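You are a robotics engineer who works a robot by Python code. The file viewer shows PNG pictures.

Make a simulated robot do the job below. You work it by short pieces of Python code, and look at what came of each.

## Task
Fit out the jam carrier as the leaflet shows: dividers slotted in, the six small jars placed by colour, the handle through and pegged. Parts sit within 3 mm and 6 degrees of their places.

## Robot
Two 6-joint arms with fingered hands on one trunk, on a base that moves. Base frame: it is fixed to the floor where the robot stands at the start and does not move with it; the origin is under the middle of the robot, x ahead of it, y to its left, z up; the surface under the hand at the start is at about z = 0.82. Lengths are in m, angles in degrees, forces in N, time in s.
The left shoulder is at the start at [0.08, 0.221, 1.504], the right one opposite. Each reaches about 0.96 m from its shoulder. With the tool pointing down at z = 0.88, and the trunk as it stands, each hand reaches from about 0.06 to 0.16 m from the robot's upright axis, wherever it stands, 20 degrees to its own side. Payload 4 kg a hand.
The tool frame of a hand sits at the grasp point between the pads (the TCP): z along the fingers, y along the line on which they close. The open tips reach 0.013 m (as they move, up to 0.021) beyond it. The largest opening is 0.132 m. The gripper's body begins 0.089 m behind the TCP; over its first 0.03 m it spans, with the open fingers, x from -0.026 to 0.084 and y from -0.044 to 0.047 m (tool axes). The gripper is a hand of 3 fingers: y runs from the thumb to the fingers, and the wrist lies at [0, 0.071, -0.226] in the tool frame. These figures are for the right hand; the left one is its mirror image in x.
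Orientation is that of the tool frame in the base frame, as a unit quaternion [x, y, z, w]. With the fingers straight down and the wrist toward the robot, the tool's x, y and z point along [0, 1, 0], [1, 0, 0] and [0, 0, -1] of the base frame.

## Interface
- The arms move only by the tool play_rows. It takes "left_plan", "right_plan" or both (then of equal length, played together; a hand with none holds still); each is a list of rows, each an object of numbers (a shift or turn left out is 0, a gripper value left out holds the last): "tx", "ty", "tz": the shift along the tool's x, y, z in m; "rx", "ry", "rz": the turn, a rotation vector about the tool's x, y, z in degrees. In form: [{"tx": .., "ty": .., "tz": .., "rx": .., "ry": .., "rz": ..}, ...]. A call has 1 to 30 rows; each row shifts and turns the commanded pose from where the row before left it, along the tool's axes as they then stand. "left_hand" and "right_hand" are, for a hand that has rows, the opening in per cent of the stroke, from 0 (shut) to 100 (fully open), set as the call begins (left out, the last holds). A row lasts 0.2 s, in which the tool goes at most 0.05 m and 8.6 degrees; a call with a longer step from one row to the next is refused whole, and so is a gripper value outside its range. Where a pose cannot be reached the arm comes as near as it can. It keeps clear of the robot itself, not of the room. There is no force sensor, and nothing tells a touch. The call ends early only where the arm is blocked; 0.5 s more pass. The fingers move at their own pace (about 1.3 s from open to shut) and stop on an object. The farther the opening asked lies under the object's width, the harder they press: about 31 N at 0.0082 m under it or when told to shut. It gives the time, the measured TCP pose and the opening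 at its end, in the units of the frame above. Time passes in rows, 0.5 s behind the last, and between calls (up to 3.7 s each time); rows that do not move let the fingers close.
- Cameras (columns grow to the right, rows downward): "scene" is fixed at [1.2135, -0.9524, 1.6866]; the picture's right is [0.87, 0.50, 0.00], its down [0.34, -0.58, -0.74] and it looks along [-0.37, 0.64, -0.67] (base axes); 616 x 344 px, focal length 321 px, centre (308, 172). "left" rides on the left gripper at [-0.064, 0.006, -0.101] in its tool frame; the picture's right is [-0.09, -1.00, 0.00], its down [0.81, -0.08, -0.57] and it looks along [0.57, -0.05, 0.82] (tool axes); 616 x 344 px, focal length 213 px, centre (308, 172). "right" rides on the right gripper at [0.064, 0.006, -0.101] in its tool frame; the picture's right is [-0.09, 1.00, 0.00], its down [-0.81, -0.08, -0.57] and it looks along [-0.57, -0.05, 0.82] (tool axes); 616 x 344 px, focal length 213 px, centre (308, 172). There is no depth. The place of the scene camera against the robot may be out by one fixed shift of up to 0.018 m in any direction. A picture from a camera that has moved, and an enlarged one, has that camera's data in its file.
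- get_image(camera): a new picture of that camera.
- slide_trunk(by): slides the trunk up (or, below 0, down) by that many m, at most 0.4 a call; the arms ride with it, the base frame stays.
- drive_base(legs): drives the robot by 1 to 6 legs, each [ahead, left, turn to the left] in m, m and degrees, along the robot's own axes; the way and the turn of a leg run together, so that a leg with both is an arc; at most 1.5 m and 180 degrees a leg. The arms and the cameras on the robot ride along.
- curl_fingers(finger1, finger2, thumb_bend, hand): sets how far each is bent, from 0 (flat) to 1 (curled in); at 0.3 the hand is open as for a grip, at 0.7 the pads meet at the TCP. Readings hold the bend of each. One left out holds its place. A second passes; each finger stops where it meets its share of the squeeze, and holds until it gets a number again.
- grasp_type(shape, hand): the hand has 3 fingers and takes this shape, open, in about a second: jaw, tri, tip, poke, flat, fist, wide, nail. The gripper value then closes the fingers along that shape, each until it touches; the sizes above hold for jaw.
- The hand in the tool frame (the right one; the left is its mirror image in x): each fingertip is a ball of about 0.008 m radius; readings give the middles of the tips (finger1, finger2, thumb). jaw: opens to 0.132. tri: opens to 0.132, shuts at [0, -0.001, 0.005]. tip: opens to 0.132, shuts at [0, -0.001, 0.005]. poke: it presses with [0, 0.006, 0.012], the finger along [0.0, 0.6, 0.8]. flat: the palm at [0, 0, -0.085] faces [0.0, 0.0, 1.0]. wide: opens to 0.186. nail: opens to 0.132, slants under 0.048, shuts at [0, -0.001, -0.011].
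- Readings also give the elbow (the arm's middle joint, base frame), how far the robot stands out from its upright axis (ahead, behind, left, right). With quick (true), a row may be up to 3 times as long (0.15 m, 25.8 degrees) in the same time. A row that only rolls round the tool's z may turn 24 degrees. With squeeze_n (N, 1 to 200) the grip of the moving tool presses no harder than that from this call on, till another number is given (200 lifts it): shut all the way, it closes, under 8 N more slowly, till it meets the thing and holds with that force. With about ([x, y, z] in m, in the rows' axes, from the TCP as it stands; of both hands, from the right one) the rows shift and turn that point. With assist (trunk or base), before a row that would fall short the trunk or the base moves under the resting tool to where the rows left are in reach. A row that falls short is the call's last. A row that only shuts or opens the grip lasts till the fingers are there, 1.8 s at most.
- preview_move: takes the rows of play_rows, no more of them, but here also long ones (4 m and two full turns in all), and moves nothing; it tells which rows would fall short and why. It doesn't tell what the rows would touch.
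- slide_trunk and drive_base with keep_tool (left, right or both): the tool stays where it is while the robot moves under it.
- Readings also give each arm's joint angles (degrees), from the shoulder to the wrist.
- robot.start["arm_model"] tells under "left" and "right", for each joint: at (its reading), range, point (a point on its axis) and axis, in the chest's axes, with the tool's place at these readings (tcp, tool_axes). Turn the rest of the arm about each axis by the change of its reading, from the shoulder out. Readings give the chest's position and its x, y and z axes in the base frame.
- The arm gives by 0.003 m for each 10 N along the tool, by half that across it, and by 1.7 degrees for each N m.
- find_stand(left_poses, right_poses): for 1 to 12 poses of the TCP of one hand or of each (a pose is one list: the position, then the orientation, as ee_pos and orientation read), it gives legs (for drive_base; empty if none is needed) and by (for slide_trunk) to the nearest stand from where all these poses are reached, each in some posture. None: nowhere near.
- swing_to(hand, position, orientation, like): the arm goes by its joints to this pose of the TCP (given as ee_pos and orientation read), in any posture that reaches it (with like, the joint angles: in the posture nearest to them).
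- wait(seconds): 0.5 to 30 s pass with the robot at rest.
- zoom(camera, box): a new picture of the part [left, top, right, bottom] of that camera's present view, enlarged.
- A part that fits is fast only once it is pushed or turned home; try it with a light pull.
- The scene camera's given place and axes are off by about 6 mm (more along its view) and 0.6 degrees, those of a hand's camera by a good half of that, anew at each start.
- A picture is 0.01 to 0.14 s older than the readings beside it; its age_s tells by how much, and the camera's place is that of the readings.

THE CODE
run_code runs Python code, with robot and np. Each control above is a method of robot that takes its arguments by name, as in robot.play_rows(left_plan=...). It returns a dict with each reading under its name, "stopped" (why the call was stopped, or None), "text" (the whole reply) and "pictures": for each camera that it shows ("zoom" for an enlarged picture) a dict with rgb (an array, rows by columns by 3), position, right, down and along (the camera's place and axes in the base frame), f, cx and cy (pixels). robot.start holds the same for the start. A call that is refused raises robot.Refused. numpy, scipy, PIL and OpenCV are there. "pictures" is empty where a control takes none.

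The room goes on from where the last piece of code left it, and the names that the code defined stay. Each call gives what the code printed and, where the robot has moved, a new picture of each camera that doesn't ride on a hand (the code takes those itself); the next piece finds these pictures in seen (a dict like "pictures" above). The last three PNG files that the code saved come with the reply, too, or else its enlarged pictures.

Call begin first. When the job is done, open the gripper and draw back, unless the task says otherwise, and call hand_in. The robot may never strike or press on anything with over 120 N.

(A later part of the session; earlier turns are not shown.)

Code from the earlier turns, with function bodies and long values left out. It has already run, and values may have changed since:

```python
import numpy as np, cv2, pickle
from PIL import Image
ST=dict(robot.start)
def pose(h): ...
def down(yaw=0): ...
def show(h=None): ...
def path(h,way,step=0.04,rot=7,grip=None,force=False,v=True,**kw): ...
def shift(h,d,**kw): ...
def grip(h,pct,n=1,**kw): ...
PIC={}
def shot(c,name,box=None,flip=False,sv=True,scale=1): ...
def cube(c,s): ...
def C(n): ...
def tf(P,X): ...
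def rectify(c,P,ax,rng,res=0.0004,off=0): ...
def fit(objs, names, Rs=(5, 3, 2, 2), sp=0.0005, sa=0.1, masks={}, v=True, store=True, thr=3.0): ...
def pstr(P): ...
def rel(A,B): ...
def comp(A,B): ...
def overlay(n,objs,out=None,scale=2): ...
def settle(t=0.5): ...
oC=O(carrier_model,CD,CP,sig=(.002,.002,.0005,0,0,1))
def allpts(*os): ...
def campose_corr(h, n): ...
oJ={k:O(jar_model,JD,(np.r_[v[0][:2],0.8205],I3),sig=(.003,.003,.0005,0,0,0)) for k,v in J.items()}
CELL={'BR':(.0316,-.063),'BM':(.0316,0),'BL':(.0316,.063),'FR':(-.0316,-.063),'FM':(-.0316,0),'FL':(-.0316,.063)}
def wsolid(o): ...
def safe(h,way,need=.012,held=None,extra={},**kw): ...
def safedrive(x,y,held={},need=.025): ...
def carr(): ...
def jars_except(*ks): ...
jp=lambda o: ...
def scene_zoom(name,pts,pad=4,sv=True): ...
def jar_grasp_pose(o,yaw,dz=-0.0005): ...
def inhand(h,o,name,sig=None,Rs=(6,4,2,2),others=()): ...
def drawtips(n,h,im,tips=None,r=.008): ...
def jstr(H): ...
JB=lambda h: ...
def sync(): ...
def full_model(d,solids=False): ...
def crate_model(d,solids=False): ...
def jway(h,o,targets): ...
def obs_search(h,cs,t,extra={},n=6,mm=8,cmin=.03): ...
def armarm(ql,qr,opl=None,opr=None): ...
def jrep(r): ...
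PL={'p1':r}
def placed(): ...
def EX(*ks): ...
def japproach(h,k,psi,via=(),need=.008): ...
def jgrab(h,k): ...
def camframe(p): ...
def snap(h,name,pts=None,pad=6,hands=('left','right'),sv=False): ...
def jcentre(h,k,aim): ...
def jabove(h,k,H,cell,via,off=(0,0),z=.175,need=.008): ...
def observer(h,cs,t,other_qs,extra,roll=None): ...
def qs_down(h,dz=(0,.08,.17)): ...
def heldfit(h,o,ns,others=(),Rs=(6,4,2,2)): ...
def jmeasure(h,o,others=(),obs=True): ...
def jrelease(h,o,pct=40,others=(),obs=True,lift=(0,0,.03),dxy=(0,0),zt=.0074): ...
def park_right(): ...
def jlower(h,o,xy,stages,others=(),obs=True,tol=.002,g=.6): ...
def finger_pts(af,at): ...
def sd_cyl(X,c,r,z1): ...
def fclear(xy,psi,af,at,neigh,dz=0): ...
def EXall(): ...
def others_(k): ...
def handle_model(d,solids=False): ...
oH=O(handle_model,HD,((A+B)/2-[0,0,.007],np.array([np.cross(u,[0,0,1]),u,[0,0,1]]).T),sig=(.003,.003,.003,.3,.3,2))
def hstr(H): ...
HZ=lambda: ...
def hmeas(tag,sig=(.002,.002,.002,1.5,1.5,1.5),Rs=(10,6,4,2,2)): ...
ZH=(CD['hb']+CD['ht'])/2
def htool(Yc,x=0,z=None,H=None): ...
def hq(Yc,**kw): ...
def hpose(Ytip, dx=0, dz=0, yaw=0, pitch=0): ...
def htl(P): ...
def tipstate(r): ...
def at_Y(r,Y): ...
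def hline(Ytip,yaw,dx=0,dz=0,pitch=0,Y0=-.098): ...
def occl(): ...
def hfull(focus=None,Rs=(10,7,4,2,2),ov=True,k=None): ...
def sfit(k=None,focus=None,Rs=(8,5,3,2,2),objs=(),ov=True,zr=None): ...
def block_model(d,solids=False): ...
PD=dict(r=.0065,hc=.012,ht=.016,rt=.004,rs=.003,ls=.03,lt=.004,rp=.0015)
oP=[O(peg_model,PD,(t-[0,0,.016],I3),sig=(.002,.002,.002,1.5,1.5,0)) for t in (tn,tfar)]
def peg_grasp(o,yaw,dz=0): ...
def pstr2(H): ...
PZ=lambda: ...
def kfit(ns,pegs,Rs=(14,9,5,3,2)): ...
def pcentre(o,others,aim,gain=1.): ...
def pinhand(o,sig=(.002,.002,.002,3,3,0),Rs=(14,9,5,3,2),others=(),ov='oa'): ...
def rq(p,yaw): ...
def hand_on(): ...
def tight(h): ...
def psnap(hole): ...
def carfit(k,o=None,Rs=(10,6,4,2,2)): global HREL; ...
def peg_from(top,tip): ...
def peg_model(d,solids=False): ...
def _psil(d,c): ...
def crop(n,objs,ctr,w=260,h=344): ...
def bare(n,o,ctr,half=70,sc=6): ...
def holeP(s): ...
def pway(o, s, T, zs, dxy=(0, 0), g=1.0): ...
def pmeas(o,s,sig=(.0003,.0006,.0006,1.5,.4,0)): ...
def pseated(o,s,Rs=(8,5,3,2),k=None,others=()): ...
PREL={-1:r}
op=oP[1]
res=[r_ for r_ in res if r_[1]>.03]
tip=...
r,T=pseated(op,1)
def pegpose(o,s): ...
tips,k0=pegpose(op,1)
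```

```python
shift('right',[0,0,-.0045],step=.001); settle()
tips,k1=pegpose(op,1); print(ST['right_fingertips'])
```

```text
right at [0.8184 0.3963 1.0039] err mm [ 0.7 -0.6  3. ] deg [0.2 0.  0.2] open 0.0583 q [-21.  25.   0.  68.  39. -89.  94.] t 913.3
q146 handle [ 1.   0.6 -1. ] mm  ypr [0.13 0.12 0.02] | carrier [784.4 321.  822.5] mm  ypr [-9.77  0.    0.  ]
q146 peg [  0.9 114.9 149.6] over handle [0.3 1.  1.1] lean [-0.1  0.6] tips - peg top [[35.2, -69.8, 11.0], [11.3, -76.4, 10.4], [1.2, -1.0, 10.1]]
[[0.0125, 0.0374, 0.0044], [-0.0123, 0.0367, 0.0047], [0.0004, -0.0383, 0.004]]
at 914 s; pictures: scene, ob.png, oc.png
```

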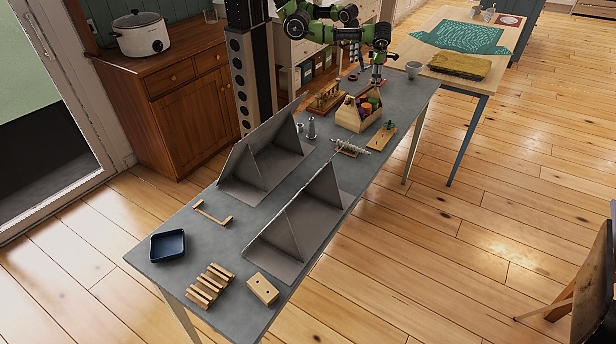

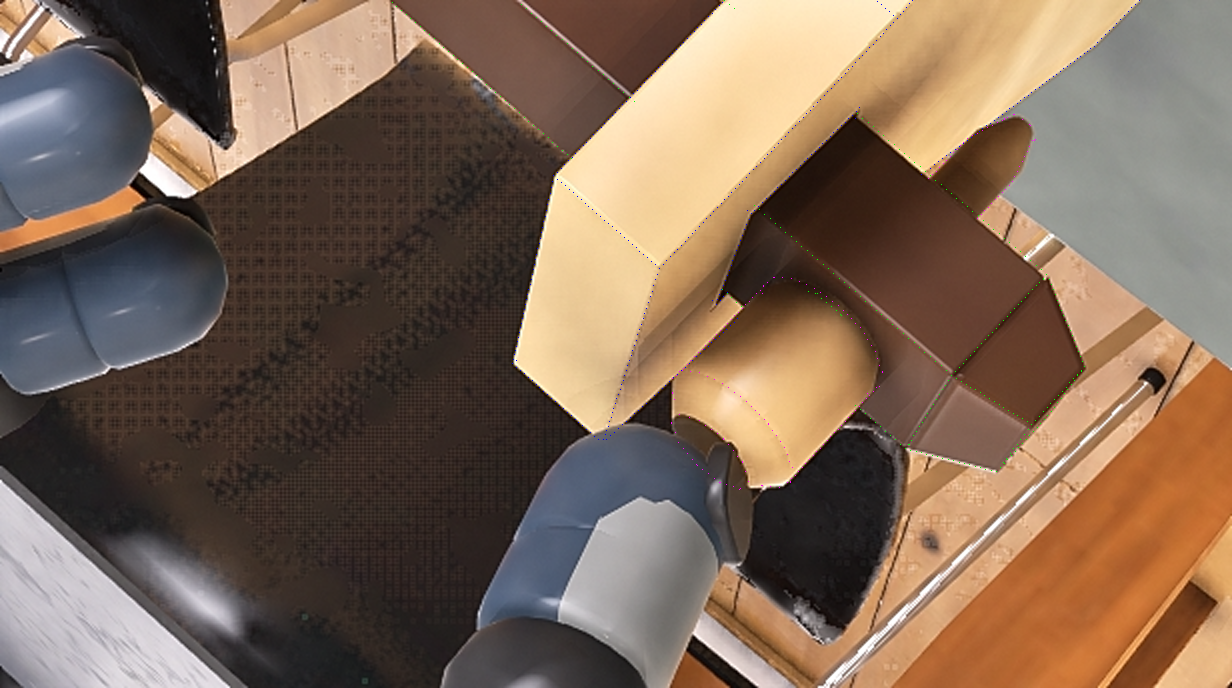

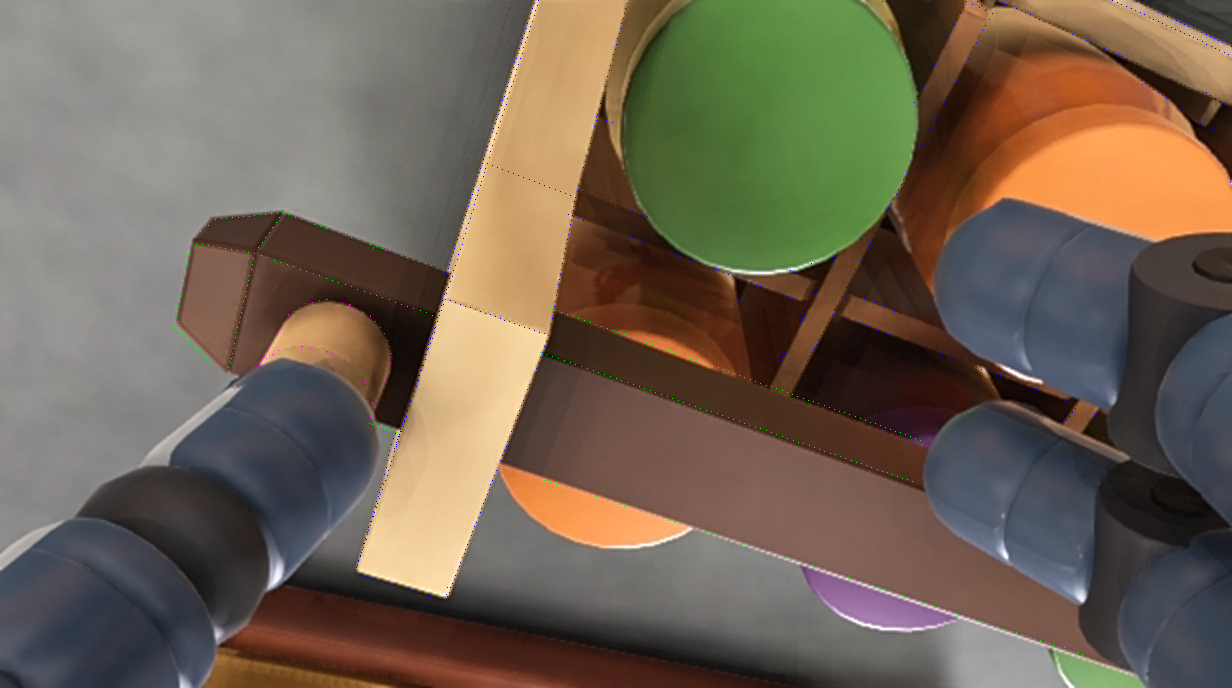

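```python
shift('right',[0,0,-.0025],step=.001); settle()
tips,k2=pegpose(op,1); print(ST['right_fingertips']); overlay(k2+'a',[oC,oH,op]+occl(),'oa')
shift('right',[0,0,.012],step=.002); settle()
tips,k3=pegpose(op,1)
```

```text
right at [0.8178 0.3975 1.001 ] err mm [-0.7  1.4 -0.1] deg [0.1 0.1 0. ] open 0.059 q [-21.  25.   0.  67.  39. -89.  94.] t 914.6
q147 handle [ 0.9  0.6 -0.8] mm  ypr [ 0.08  0.07 -0.05] | carrier [784.2 321.  822.3] mm  ypr [-9.74  0.    0.  ]
q147 peg [  1.1 115.  149.5] over handle [0.5 1.  1. ] lean [-0.   0.6] tips - peg top [[35.4, -69.8, 10.1], [11.5, -76.6, 9.5], [1.2, -1.2, 9.6]]
[[0.0125, 0.0374, 0.0044], [-0.0123, 0.0367, 0.0047], [0.0004, -0.0383, 0.004]]
right at [0.8183 0.3958 1.0105] err mm [ 0.4 -1.5 -2.3] deg [-0.8 -0.2 -0.1] open 0.0588 q [-21.  25.   0.  70.  38. -90.  95.] t 916.7
q148 handle [ 0.3  0.6 -0.9] mm  ypr [-0.24  0.03  0.03] | carrier [784.5 320.6 822.4] mm  ypr [-9.67  0.    0.  ]
q148 peg [  1.  114.9 149.7] over handle [0.3 0.9 1.1] lean [0.1 0.1] tips - peg top [[35.4, -69.7, 19.5], [11.5, -76.4, 18.8], [0.7, -0.2, 17.1]]
at 917 s; pictures: scene, oa.png, ob.png, oc.png
```

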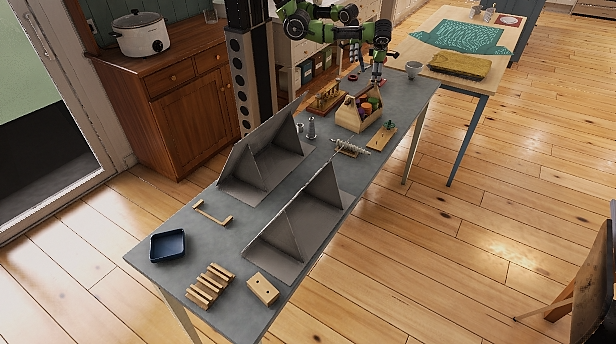

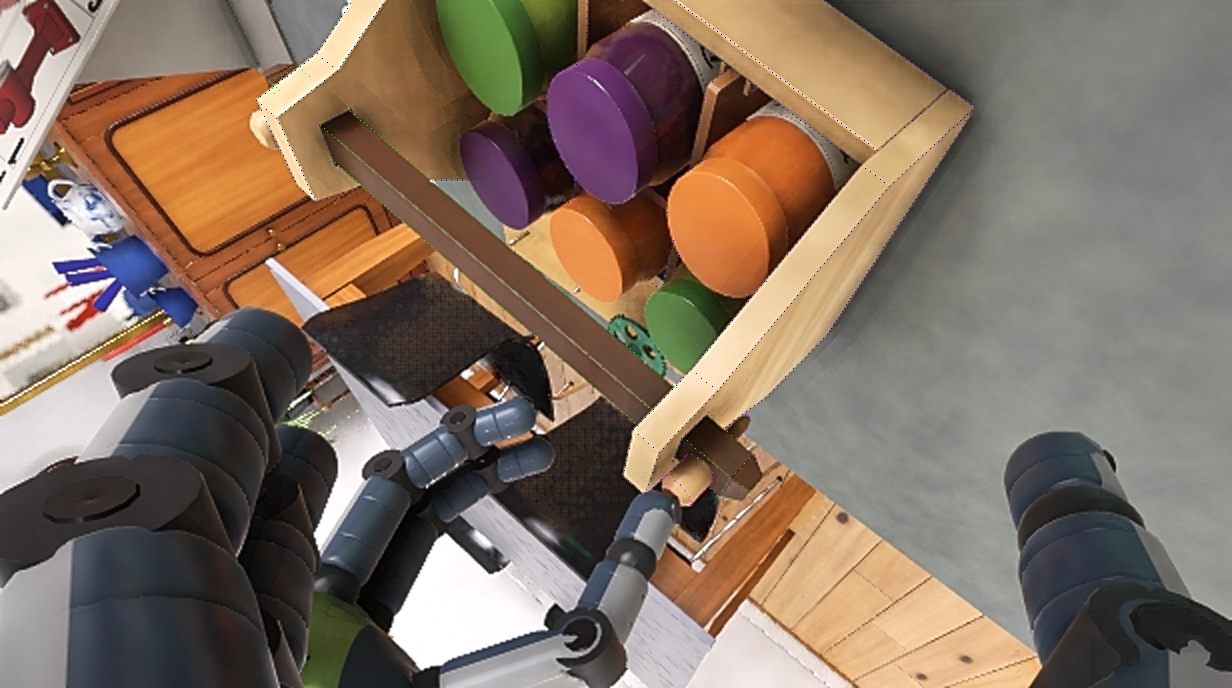

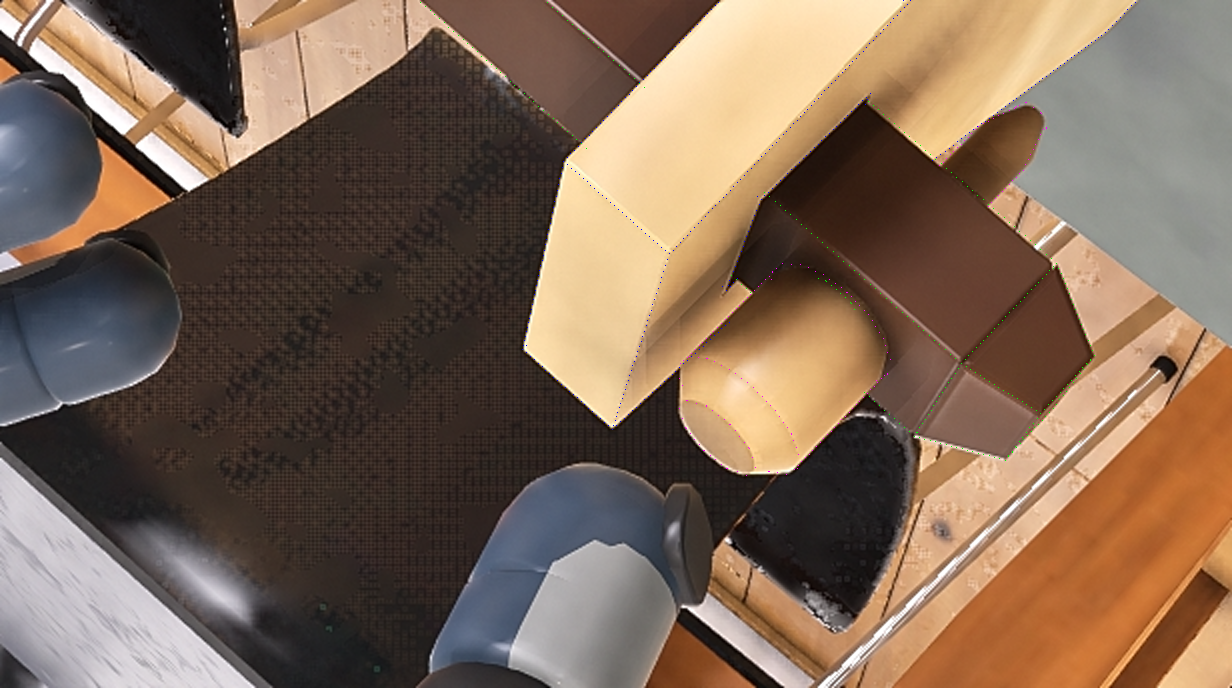

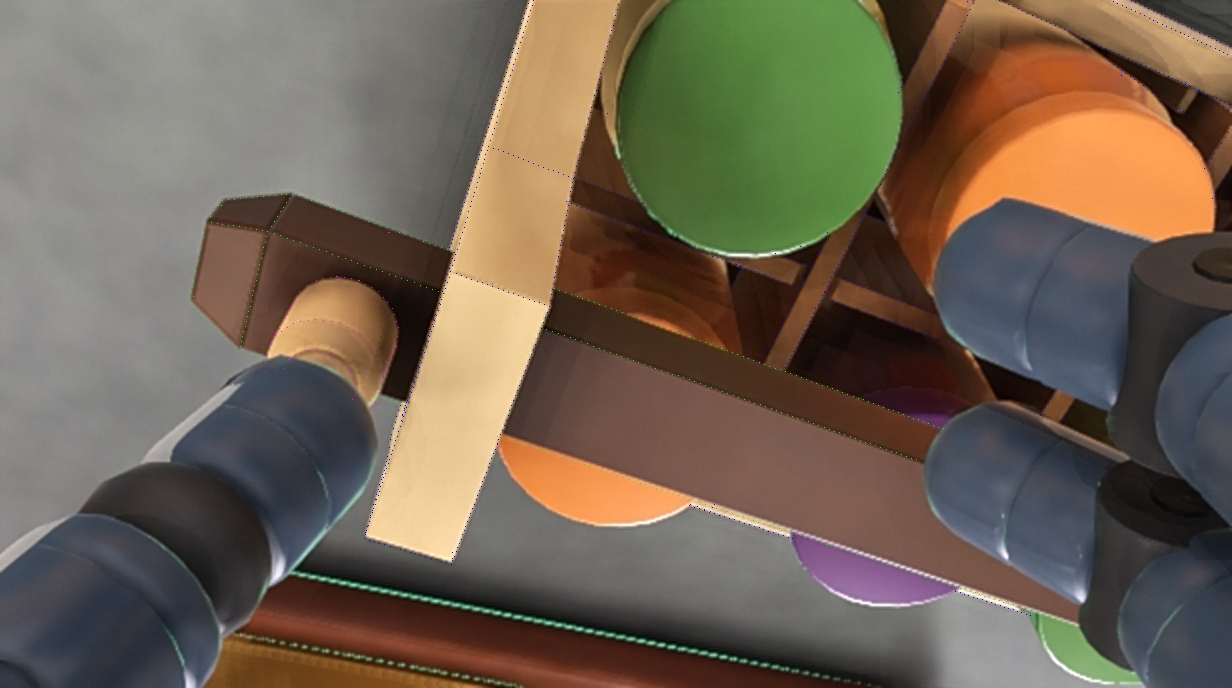

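```python
p,R=pose('right'); safe('right',[(p+[0,0,.05],R),(p+[0,-.08,.15],down(260))],extra=EX(),need=.003,step=.02); settle()
hL=holeP(1)
Lo=obs_search('left',[(x,y,z) for x in (.58,.62) for y in (.48,.52) for z in (.975,.985,.995)],hL,EX(),n=0,cmin=.018)
for i,o in enumerate(Lo[:25]): print(i,o[6],o[0],o[1],o[2].round(3),np.round(o[4]),o[5])
```

```text
clear (0.025, 'crate_model40_8') margin 14
right at [0.8163 0.3147 1.1613] err mm [-2.1 -1.1  0.7] deg [ 0.3 -0.1 -0.1] open 0.0588 q [ -13.   21.    0.  101.   37. -101.  127.] t 919.8
0 (0.62, 0.52, 0.995) 42 -30 [0.726 0.467 0.976] [ -9. -20.   0. 105. -16. -44. -70.] (0.028, 'mill')
1 (0.62, 0.48, 0.995) 44 -45 [0.734 0.447 0.976] [-13. -19.   0. 103. -12. -50. -52.] (0.033, 'crate_model40_10')
2 (0.62, 0.52, 0.985) 44 -30 [0.727 0.467 0.972] [ -9. -21.   0. 103. -16. -39. -69.] (0.027, 'mill')
3 (0.62, 0.48, 0.995) 47 -60 [0.733 0.446 0.977] [ -5. -18.   0. 100.   8. -49. -62.] (0.03, 'mill')
4 (0.62, 0.48, 0.985) 46 -45 [0.734 0.447 0.972] [-13. -19.   0. 101. -13. -45. -51.] (0.035, 'crate_model40_10')
5 (0.58, 0.52, 0.995) 38 -30 [0.69  0.475 0.978] [-12. -26.   0. 109. -23. -43. -59.] (0.027, 'mill')
6 (0.62, 0.52, 0.975) 45 -30 [0.727 0.467 0.968] [ -9. -21.   0. 101. -17. -34. -67.] (0.026, 'mill')
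7 (0.58, 0.52, 0.995) 40 -45 [0.689 0.474 0.979] [ -3. -25.   0. 107.   1. -44. -74.] (0.022, 'mill')
8 (0.58, 0.48, 0.995) 41 -60 [0.695 0.451 0.98 ] [ -6. -25.   0. 105.   6. -45. -57.] (0.035, 'mill')
9 (0.62, 0.48, 0.985) 48 -60 [0.734 0.446 0.973] [ -5. -18.   0.  98.  10. -44. -63.] (0.029, 'mill')
10 (0.58, 0.48, 0.985) 41 -60 [0.696 0.451 0.975] [ -6. -25.   0. 102.   7. -40. -58.] (0.033, 'gearbar')
11 (0.58, 0.48, 0.995) 40 -45 [0.695 0.452 0.979] [-16. -25.   0. 107. -17. -48. -44.] (0.047, 'gearbar')
12 (0.62, 0.48, 0.975) 46 -45 [0.735 0.447 0.969] [-12. -20.   0.  99. -14. -39. -49.] (0.033, 'gearbar')
13 (0.58, 0.52, 0.985) 39 -30 [0.69  0.475 0.973] [-12. -27.   0. 107. -24. -39. -57.] (0.029, 'mill')
14 (0.62, 0.48, 0.975) 47 -60 [0.735 0.446 0.97 ] [ -5. -19.   0.  96.  12. -38. -65.] (0.028, 'mill')
15 (0.58, 0.52, 0.985) 41 -45 [0.69  0.473 0.974] [ -2. -25.   0. 105.   3. -40. -76.] (0.024, 'mill')
16 (0.58, 0.48, 0.975) 41 -60 [0.696 0.451 0.97 ] [ -6. -25.   0. 100.   8. -36. -59.] (0.033, 'gearbar')
17 (0.62, 0.48, 0.995) 44 -30 [0.734 0.448 0.975] [-21. -18.   0. 103. -31. -54. -44.] (0.036, 'crate_model40_10')
18 (0.58, 0.48, 0.985) 41 -45 [0.696 0.452 0.974] [-16. -25.   0. 105. -19. -43. -42.] (0.043, 'gearbar')
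19 (0.58, 0.52, 0.975) 39 -30 [0.69  0.474 0.968] [-12. -27.   0. 105. -26. -34. -54.] (0.032, 'mill')
20 (0.58, 0.52, 0.975) 41 -45 [0.69  0.473 0.969] [ -1. -25.   0. 103.   5. -36. -77.] (0.026, 'mill')
21 (0.62, 0.52, 0.995) 43 -15 [0.726 0.468 0.976] [-18. -21.   0. 104. -39. -44. -57.] (0.044, 'mill')
22 (0.58, 0.48, 0.995) 43 -75 [0.695 0.451 0.981] [  1. -23.   0. 100.  28. -47. -70.] (0.029, 'mill')
23 (0.58, 0.48, 0.975) 40 -45 [0.696 0.452 0.969] [-16. -26.   0. 103. -21. -39. -39.] (0.033, 'gearbar')
24 (0.62, 0.48, 0.985) 45 -30 [0.735 0.448 0.972] [-21. -19.   0. 102. -34. -50. -40.] (0.037, 'crate_model40_10')
at 920 s; pictures: scene
```

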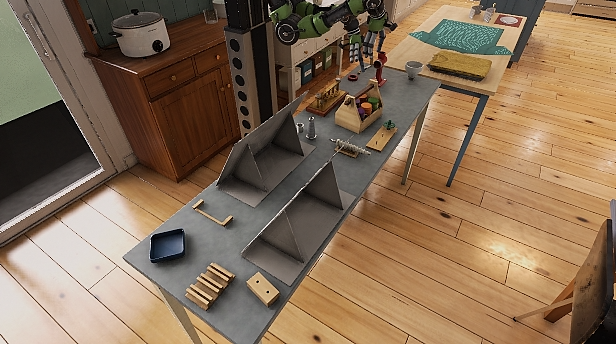

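```python
o=Lo[18]
safe('left',[(o[2],o[3])],extra=EX(),need=.03,step=.015,rot=4); settle()
snap('left','y0',allpts(oC,oH),pad=3); snap('left','y1',cube(hL,[.005,.012,.018]),pad=1)
hand_on(); op['P']=comp(oC['P'],PREL[1])
fit([oC,oH,op]+occl(),['y0','y1'],sp=.001,sa=.12,Rs=(12,8,5,3,2),v=False)
print(pstr(rel(oC['P'],oH['P'])),(op['P'][0]-holeP(1))*1e3)
c=C('y1'); Image.fromarray(rectify(c,(holeP(1),oC['P'][1]),((0,-1,0),(0,0,-1)),(-.028,.028,-.022,.036),res=.00006)).save('oa.png'); overlay('y1',[oC,oH,op]+occl(),'ob');
```

```text
clear (0.04, 'mill') margin 32
left at [0.6979 0.4527 0.9722] err mm [ 2.1  0.8 -1.6] deg [-0.  -0.2  0. ] open 0.1319 q [-16. -26.   0. 105. -19. -43. -41.] t 922.4
[  0.8   0.7 141.6] mm  ypr [-0.36  0.12  0.04] [0.2771 0.7616 1.1247]
at 923 s; pictures: scene, oa.png, ob.png
```

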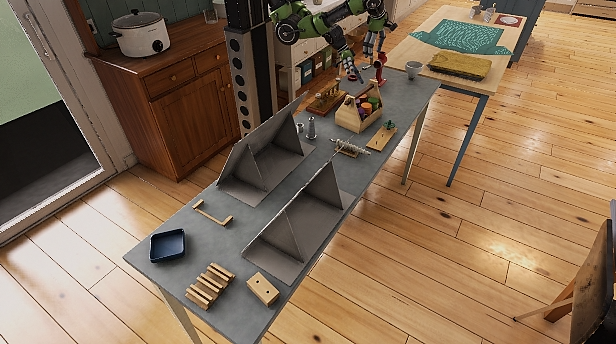

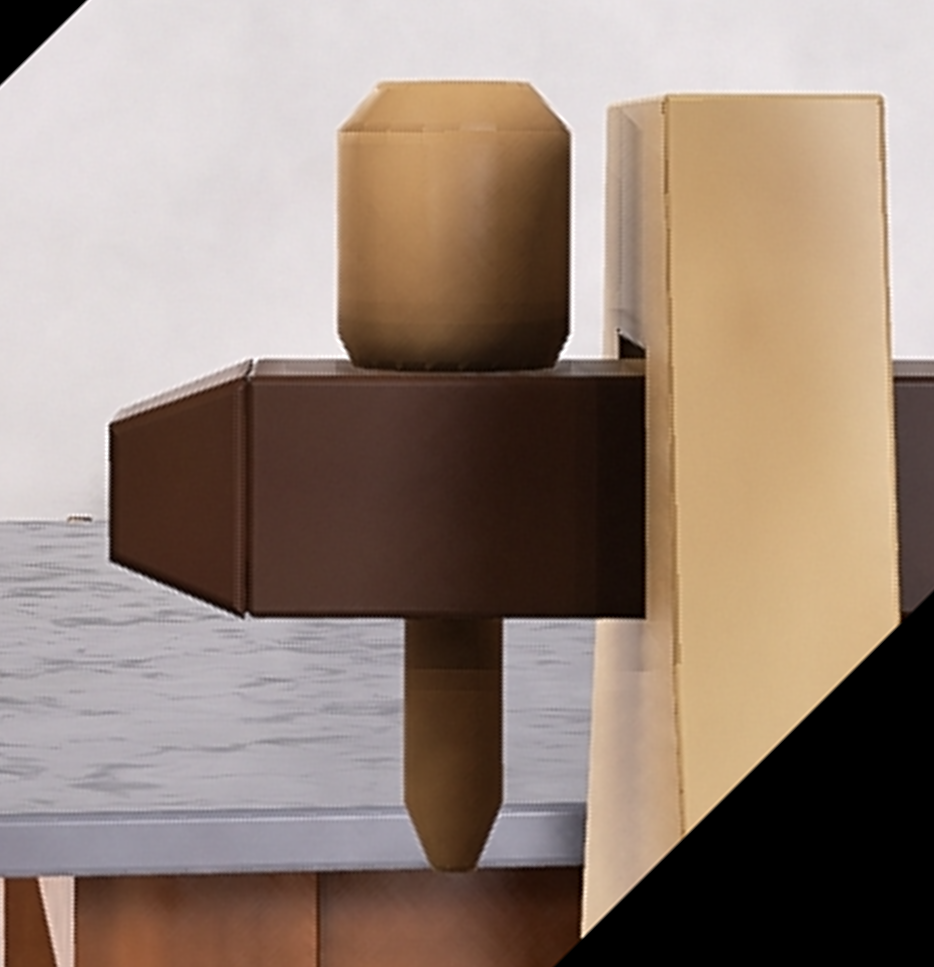

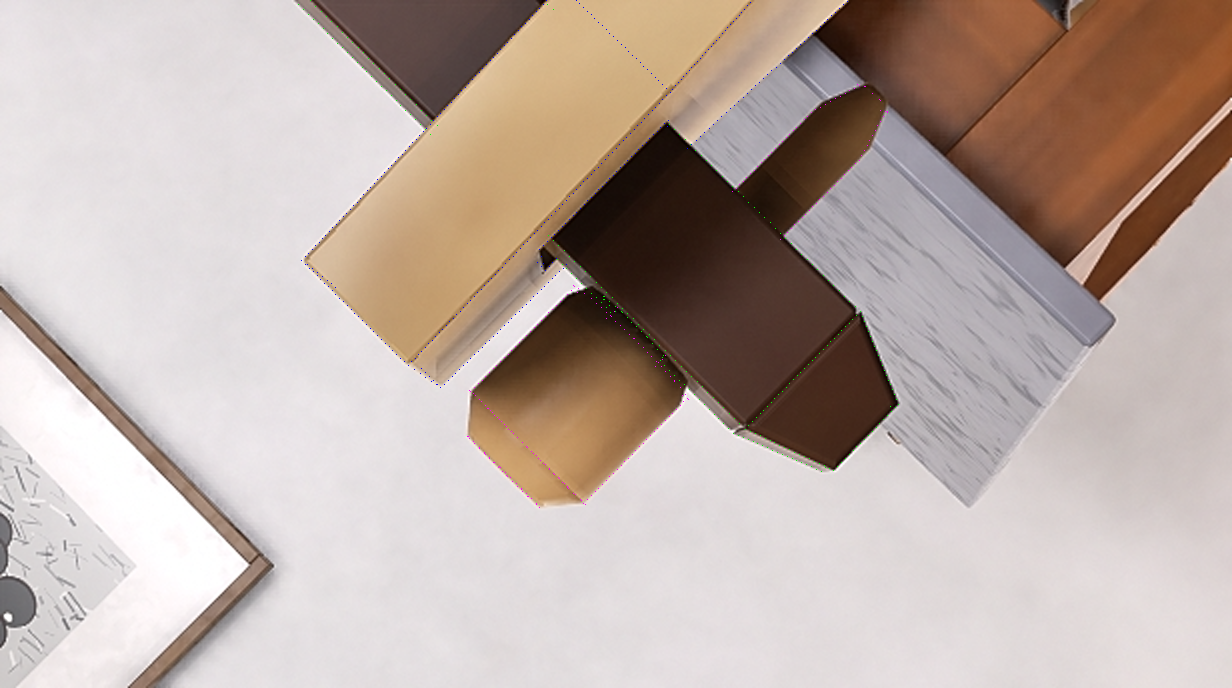

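```python
pl,Rl=pose('left'); o=res[5][0]
safe('left',[(o[2],o[3])],extra=EX(),need=.03,step=.02,rot=5); settle()
p,R=pose('right'); safe('right',[(tf(oC['P'],np.array([-.015,-.01,.26])),down(262))],extra=EX(),need=.03,grip=100,step=.02); settle(1.5)
snap('right','f1',allpts(oC,oH),pad=3); snap('left','f2',allpts(oC,oH),pad=3)
pegs=[]
for s,o_ in ((-1,oP[0]),(1,oP[1])):
    o_.pop('H',None); o_['P']=comp(oC['P'],PREL[s]); o_['sig']=np.array([.0007,.0007,.0007,1,1,0]); o_['piv']=np.zeros(3); pegs.append(o_)
hand_on(); J=placed()
fit([oC]+[{**j,'use':False,'sig':np.zeros(6)} for j in J+[oH]+pegs],['f1','f2'],sp=.001,sa=.12,Rs=(10,6,4,2),v=False)
hand_on(); J=placed()
for s,o_ in zip((-1,1),pegs): o_['P']=comp(oC['P'],PREL[s])
for j in J: j['sig']=np.array([.0015,.0015,.0005,0,0,0])
fit([oC,oH]+pegs+J,['f1','f2'],sp=.001,sa=.12,Rs=(5,3,2,2),v=False,warm=True)
cells=dict(p1='BR',o1='BM',g2='BL',g1='FR',p2='FM',o2='FL')
for k_ in PL:
    r_=rel(oC['P'],oJ[k_]['P']); d=r_[0]-[*CELL[cells[k_]],.008]; print(k_,cells[k_],(d*1e3).round(1),'|%.1f|'%(np.linalg.norm(d)*1e3))
r_=rel(oC['P'],oH['P']); print('handle',pstr((r_[0]-[0,0,ZH],r_[1])))
for s,o_ in zip((-1,1),pegs):
    r_=rel(oC['P'],o_['P']); print('peg',s,((r_[0]-[0,s*.1133,.1497])*1e3).round(1),np.degrees(r_[1][:2,2]).round(1))
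print('carrier',pstr(oC['P']))
overlay('f1',[oC,oH]+pegs+J,'oa')
top=rectify(C('f1'),(tf(oC['P'],np.array([0,0,.089])),oC['P'][1]),((0,-1,0),(-1,0,0)),(-.21,.21,-.11,.11),res=.00045)
lf=cv2.resize(np.ascontiguousarray(np.asarray(PIC['z6']['rgb']).astype(np.uint8)[::-1,::-1]),(top.shape[1],int(344*top.shape[1]/616)))
Image.fromarray(np.vstack([lf,top])).save('ob.png'); scene_zoom('f3',allpts(oC,oH));
```

```text
clear (0.039, 'mill') margin 31
left at [0.7046 0.4635 1.0239] err mm [1.2 0.7 1.3] deg [-0.1  0.   0.3] open 0.1319 q [-10. -18.   0. 116.  -8. -77. -64.] t 924.2
clear (0.081, 'crate_model40_8') margin 16
right at [0.769  0.3134 1.0812] err mm [ 1.2 -0.1 -1.3] deg [0.  0.2 0.1] open 0.1312 q [-14.  11.   0. 101.  37. -94. 120.] t 926.2
p1 BR [ 2.1 -0.5 -0.1] |2.1|
o1 BM [ 0.9 -1.3 -0.1] |1.6|
g2 BL [ 0.  -0.7 -0.1] |0.7|
g1 FR [-0.5  0.7 -0.3] |0.9|
p2 FM [ 0.5 -0.9 -0.3] |1.1|
o2 FL [-1.2  0.4  0.1] |1.3|
handle [-0.   0.6 -1. ] mm  ypr [-0.45 -0.18  0.02]
peg -1 [-0.5  0.6 -0. ] [0.4 0.5]
peg 1 [ 1.   1.7 -0.1] [-0.1  0.1]
carrier [785.3 320.7 822.3] mm  ypr [-9.53  0.    0.  ]
at 928 s; pictures: scene, oa.png, ob.png, f3.png
```

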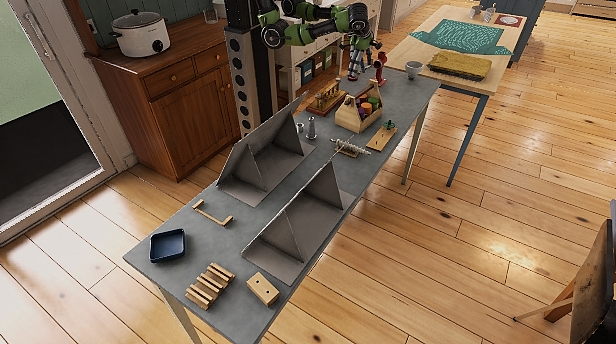

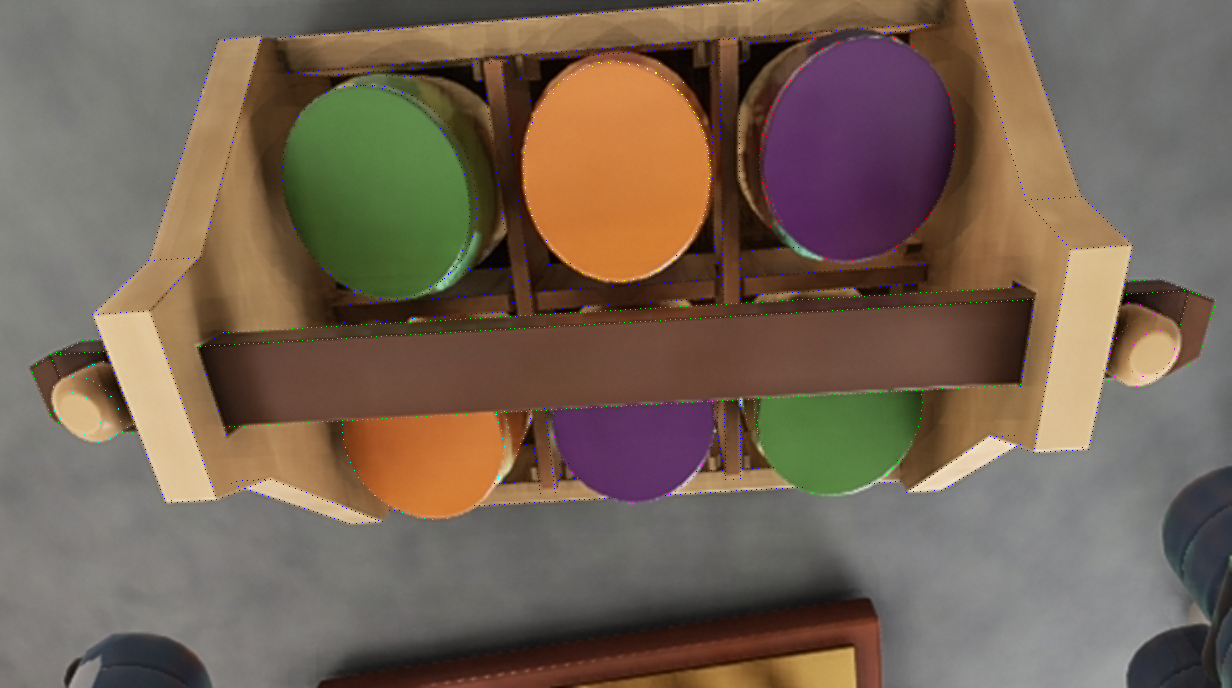

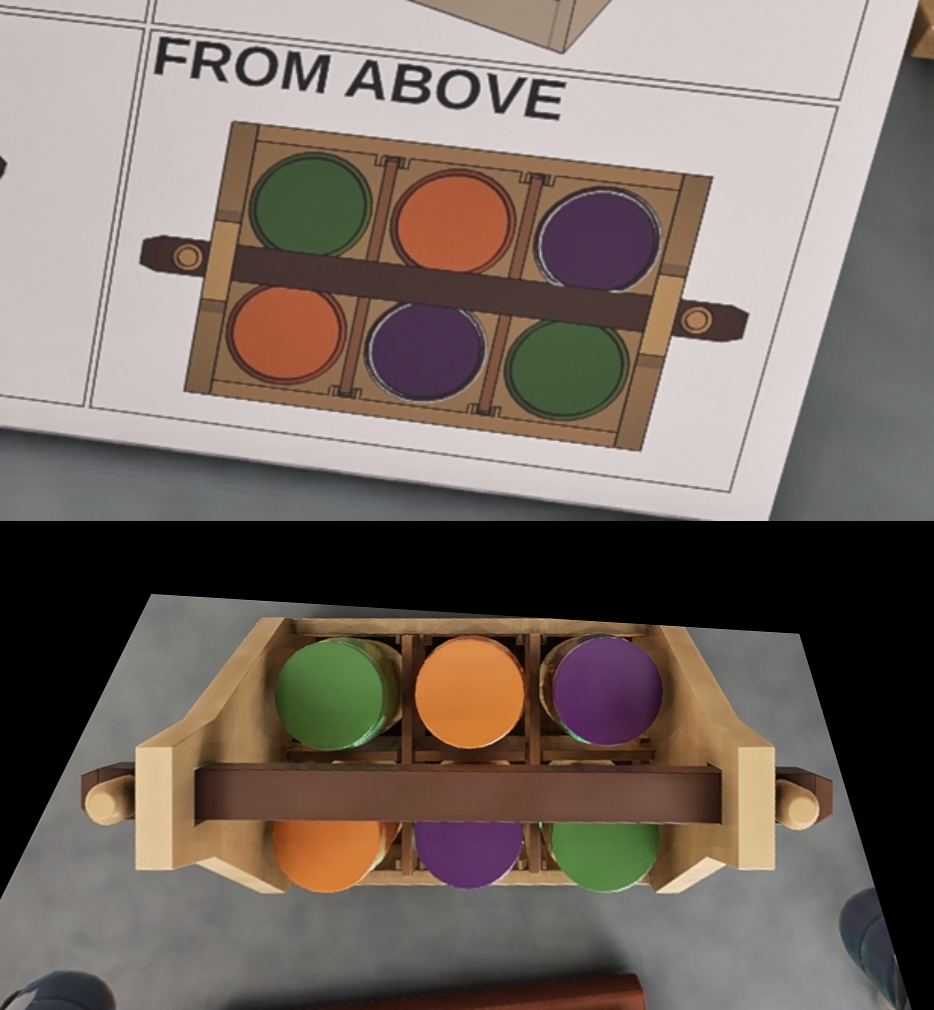

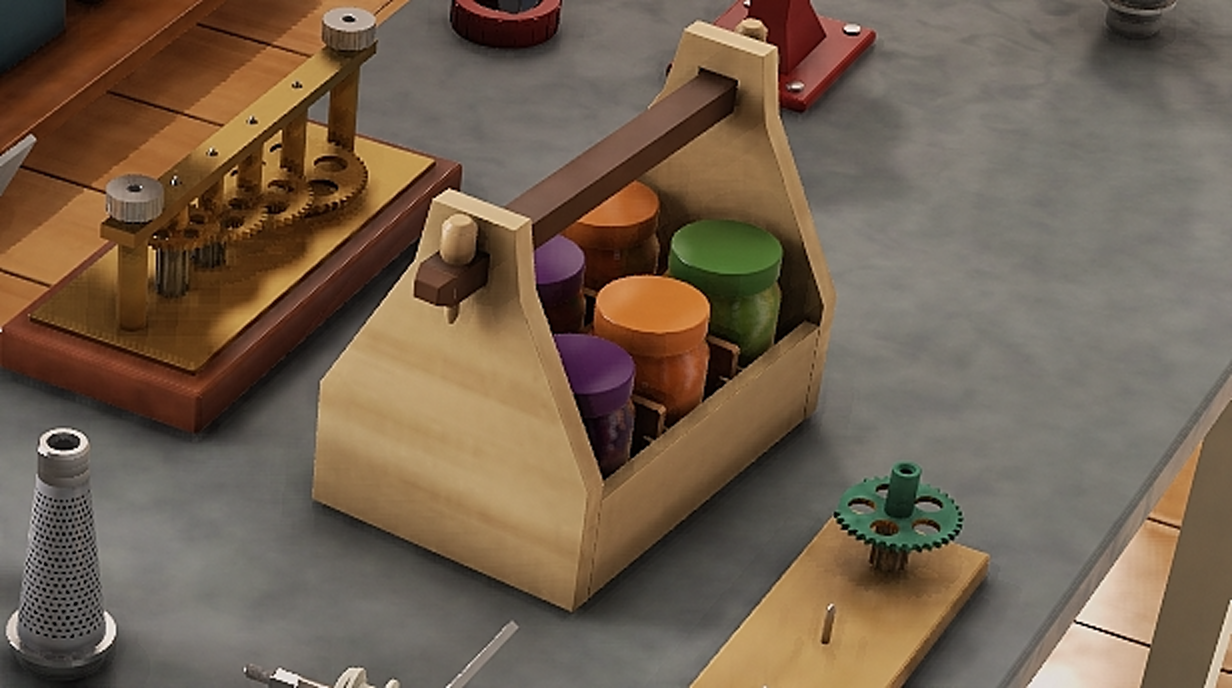

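```python
x0,y0,_=ST['robot x, y, heading']; p,R=pose('right')
safe('right',[(p+[0,-.05,.08],down(245)),([x0+.50,y0-.27,1.205],down(226))],extra=EX(),need=.03,grip=100)
pl,Rl=pose('left'); safe('left',[([.70,.52,1.13],Rl),([x0+.48,y0+.26,1.21],down(222))],extra=EX(),need=.03,grip=100)
safedrive(.12,.30); settle(2); show()
a=np.asarray(robot.start['pictures']['scene']['rgb']).astype(np.uint8); b=np.asarray(shot('scene','end',sv=False)['rgb']).astype(np.uint8)
cr=lambda im: cv2.resize(np.ascontiguousarray(im[40:344,115:455]),None,fx=2.4,fy=2.4,interpolation=cv2.INTER_CUBIC)
Image.fromarray(np.hstack([cr(a),cr(b)])).save('oa.png')
Image.fromarray(cr(np.clip(np.abs(a.astype(int)-b)*3,0,255).astype(np.uint8))).save('ob.png'); scene_zoom('f4',allpts(oC,oH));
```

```text
clear (0.09, 'near easel') margin 7
right at [0.755  0.0929 1.2046] err mm [ 1.8  0.2 -0.4] deg [0.  0.  0.1] open 0.1312 q [  14.   12.    0.  123.   36. -109.  139.] t 929.9
clear (0.039, 'mill') margin 8
left at [0.7337 0.6235 1.2098] err mm [ 0.5  0.8 -0.2] deg [-0.   0.3 -0.2] open 0.1319 q [  -1.    8.    0.  130.  -27. -104. -152.] t 933.4
drive clear [(0.189, 'mill'), (0.079, 'near easel')]
base [0.1144, 0.299, 0.3] None t 935.5
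left p [0.5998 0.5614 1.2093] z [-0.004 -0.005 -1.   ] y [-0.742 -0.67   0.006] open 0.1319 q [  -0.    8.    0.  130.  -26. -104. -152.]
right p [0.6213 0.0304 1.2056] z [ 0. -0. -1.] y [-0.692 -0.722  0.   ] open 0.1312 q [  14.   12.    0.  123.   36. -108.  139.]
at 938 s; pictures: scene, oa.png, ob.png, f4.png
```

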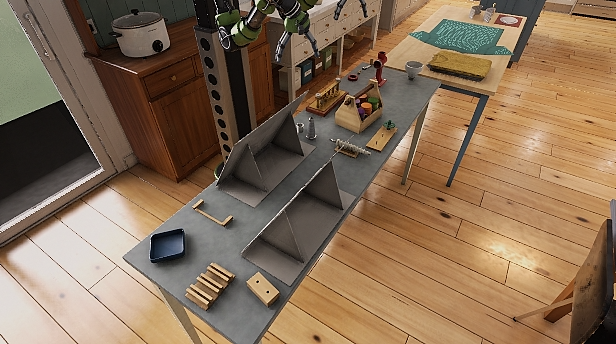

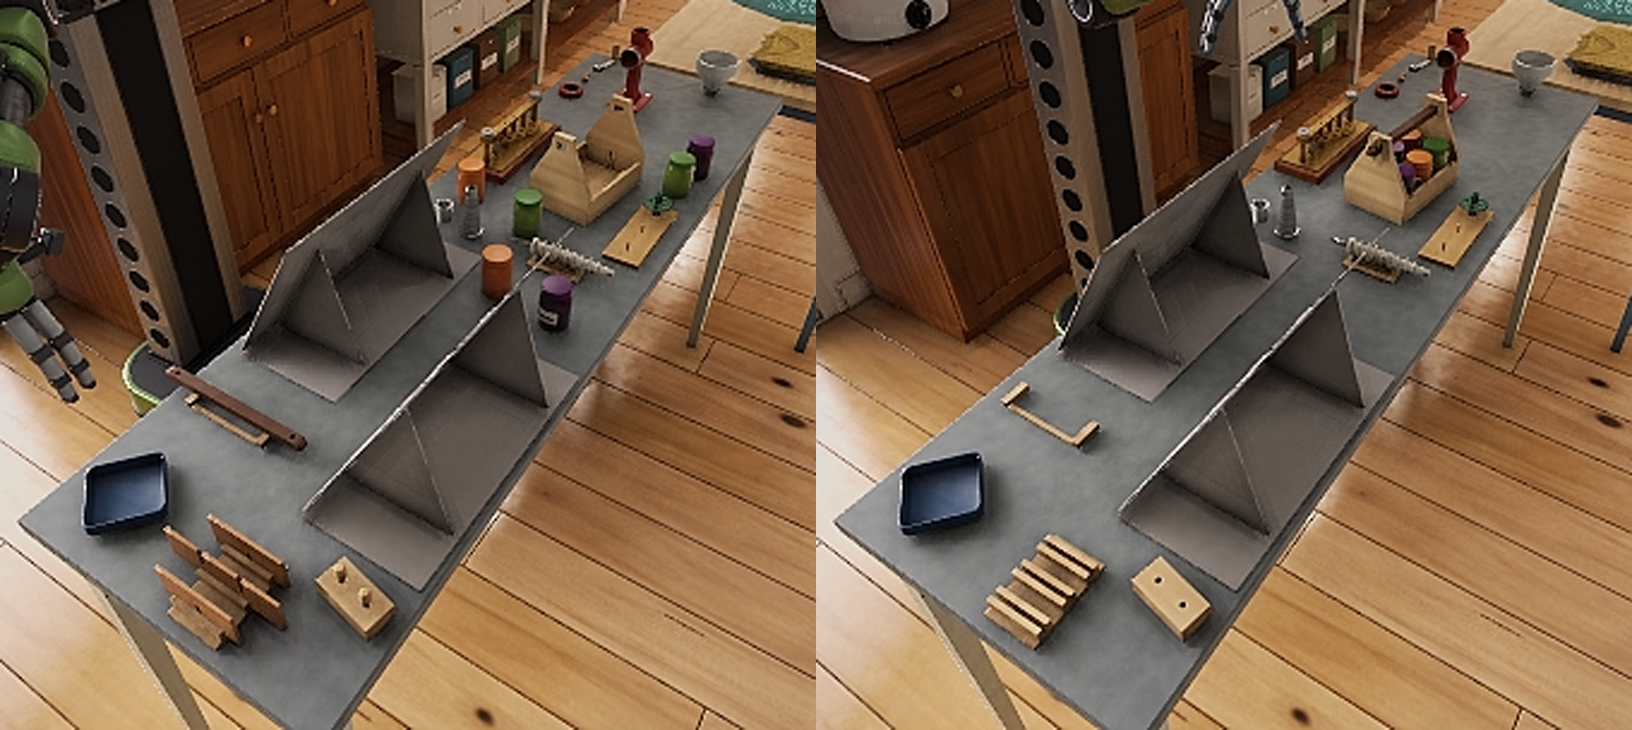

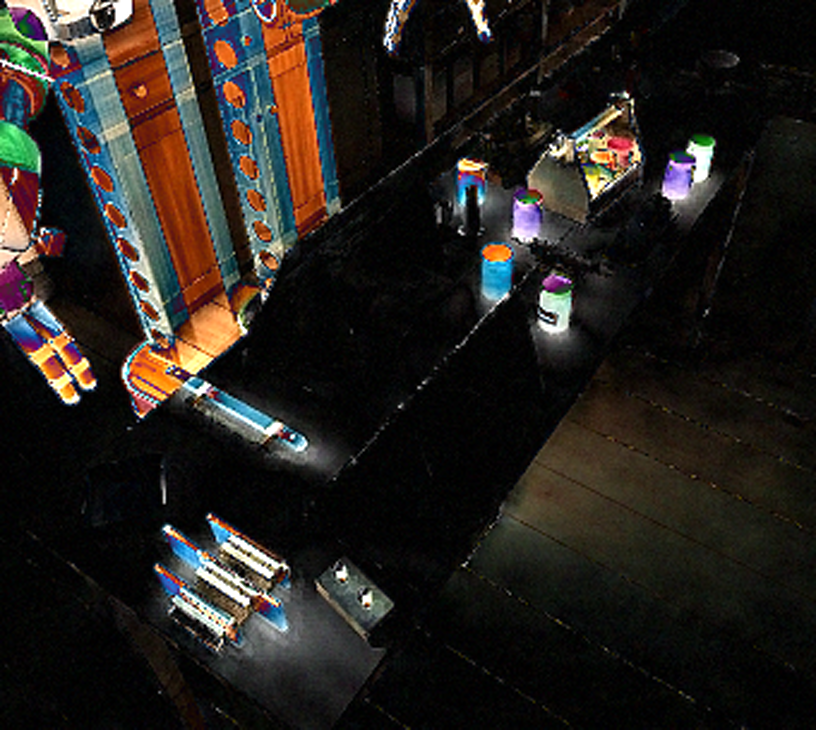

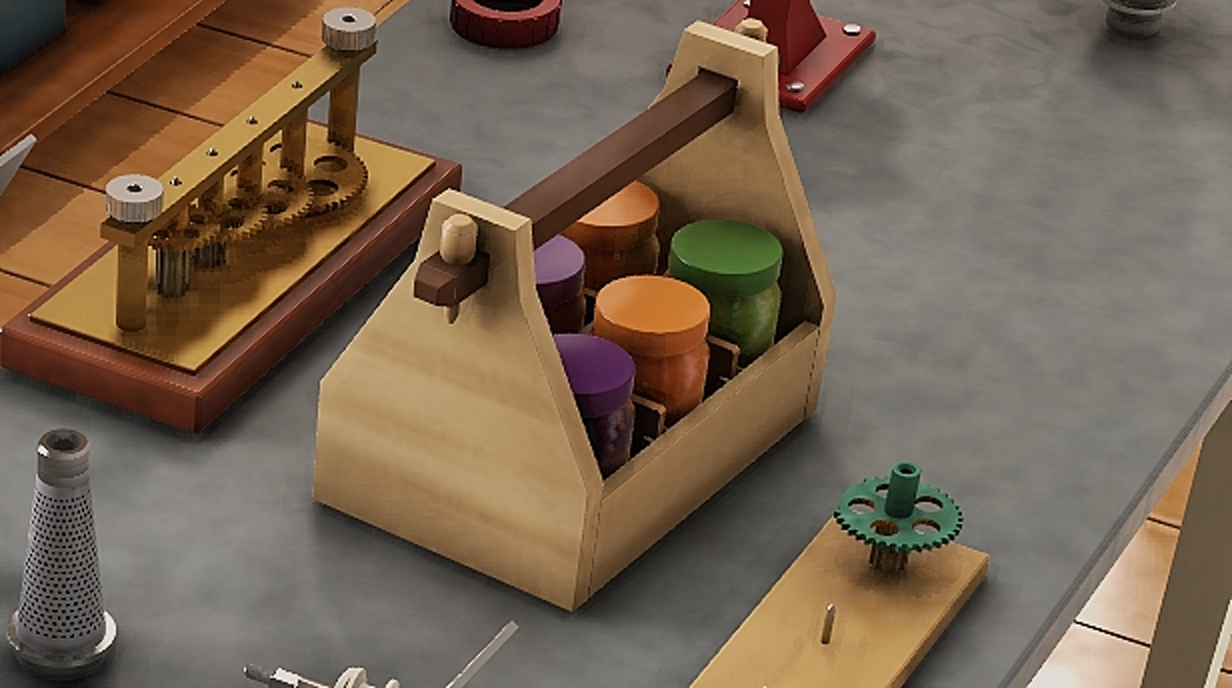

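Request:
hand_in()

```text
Handed in.
```

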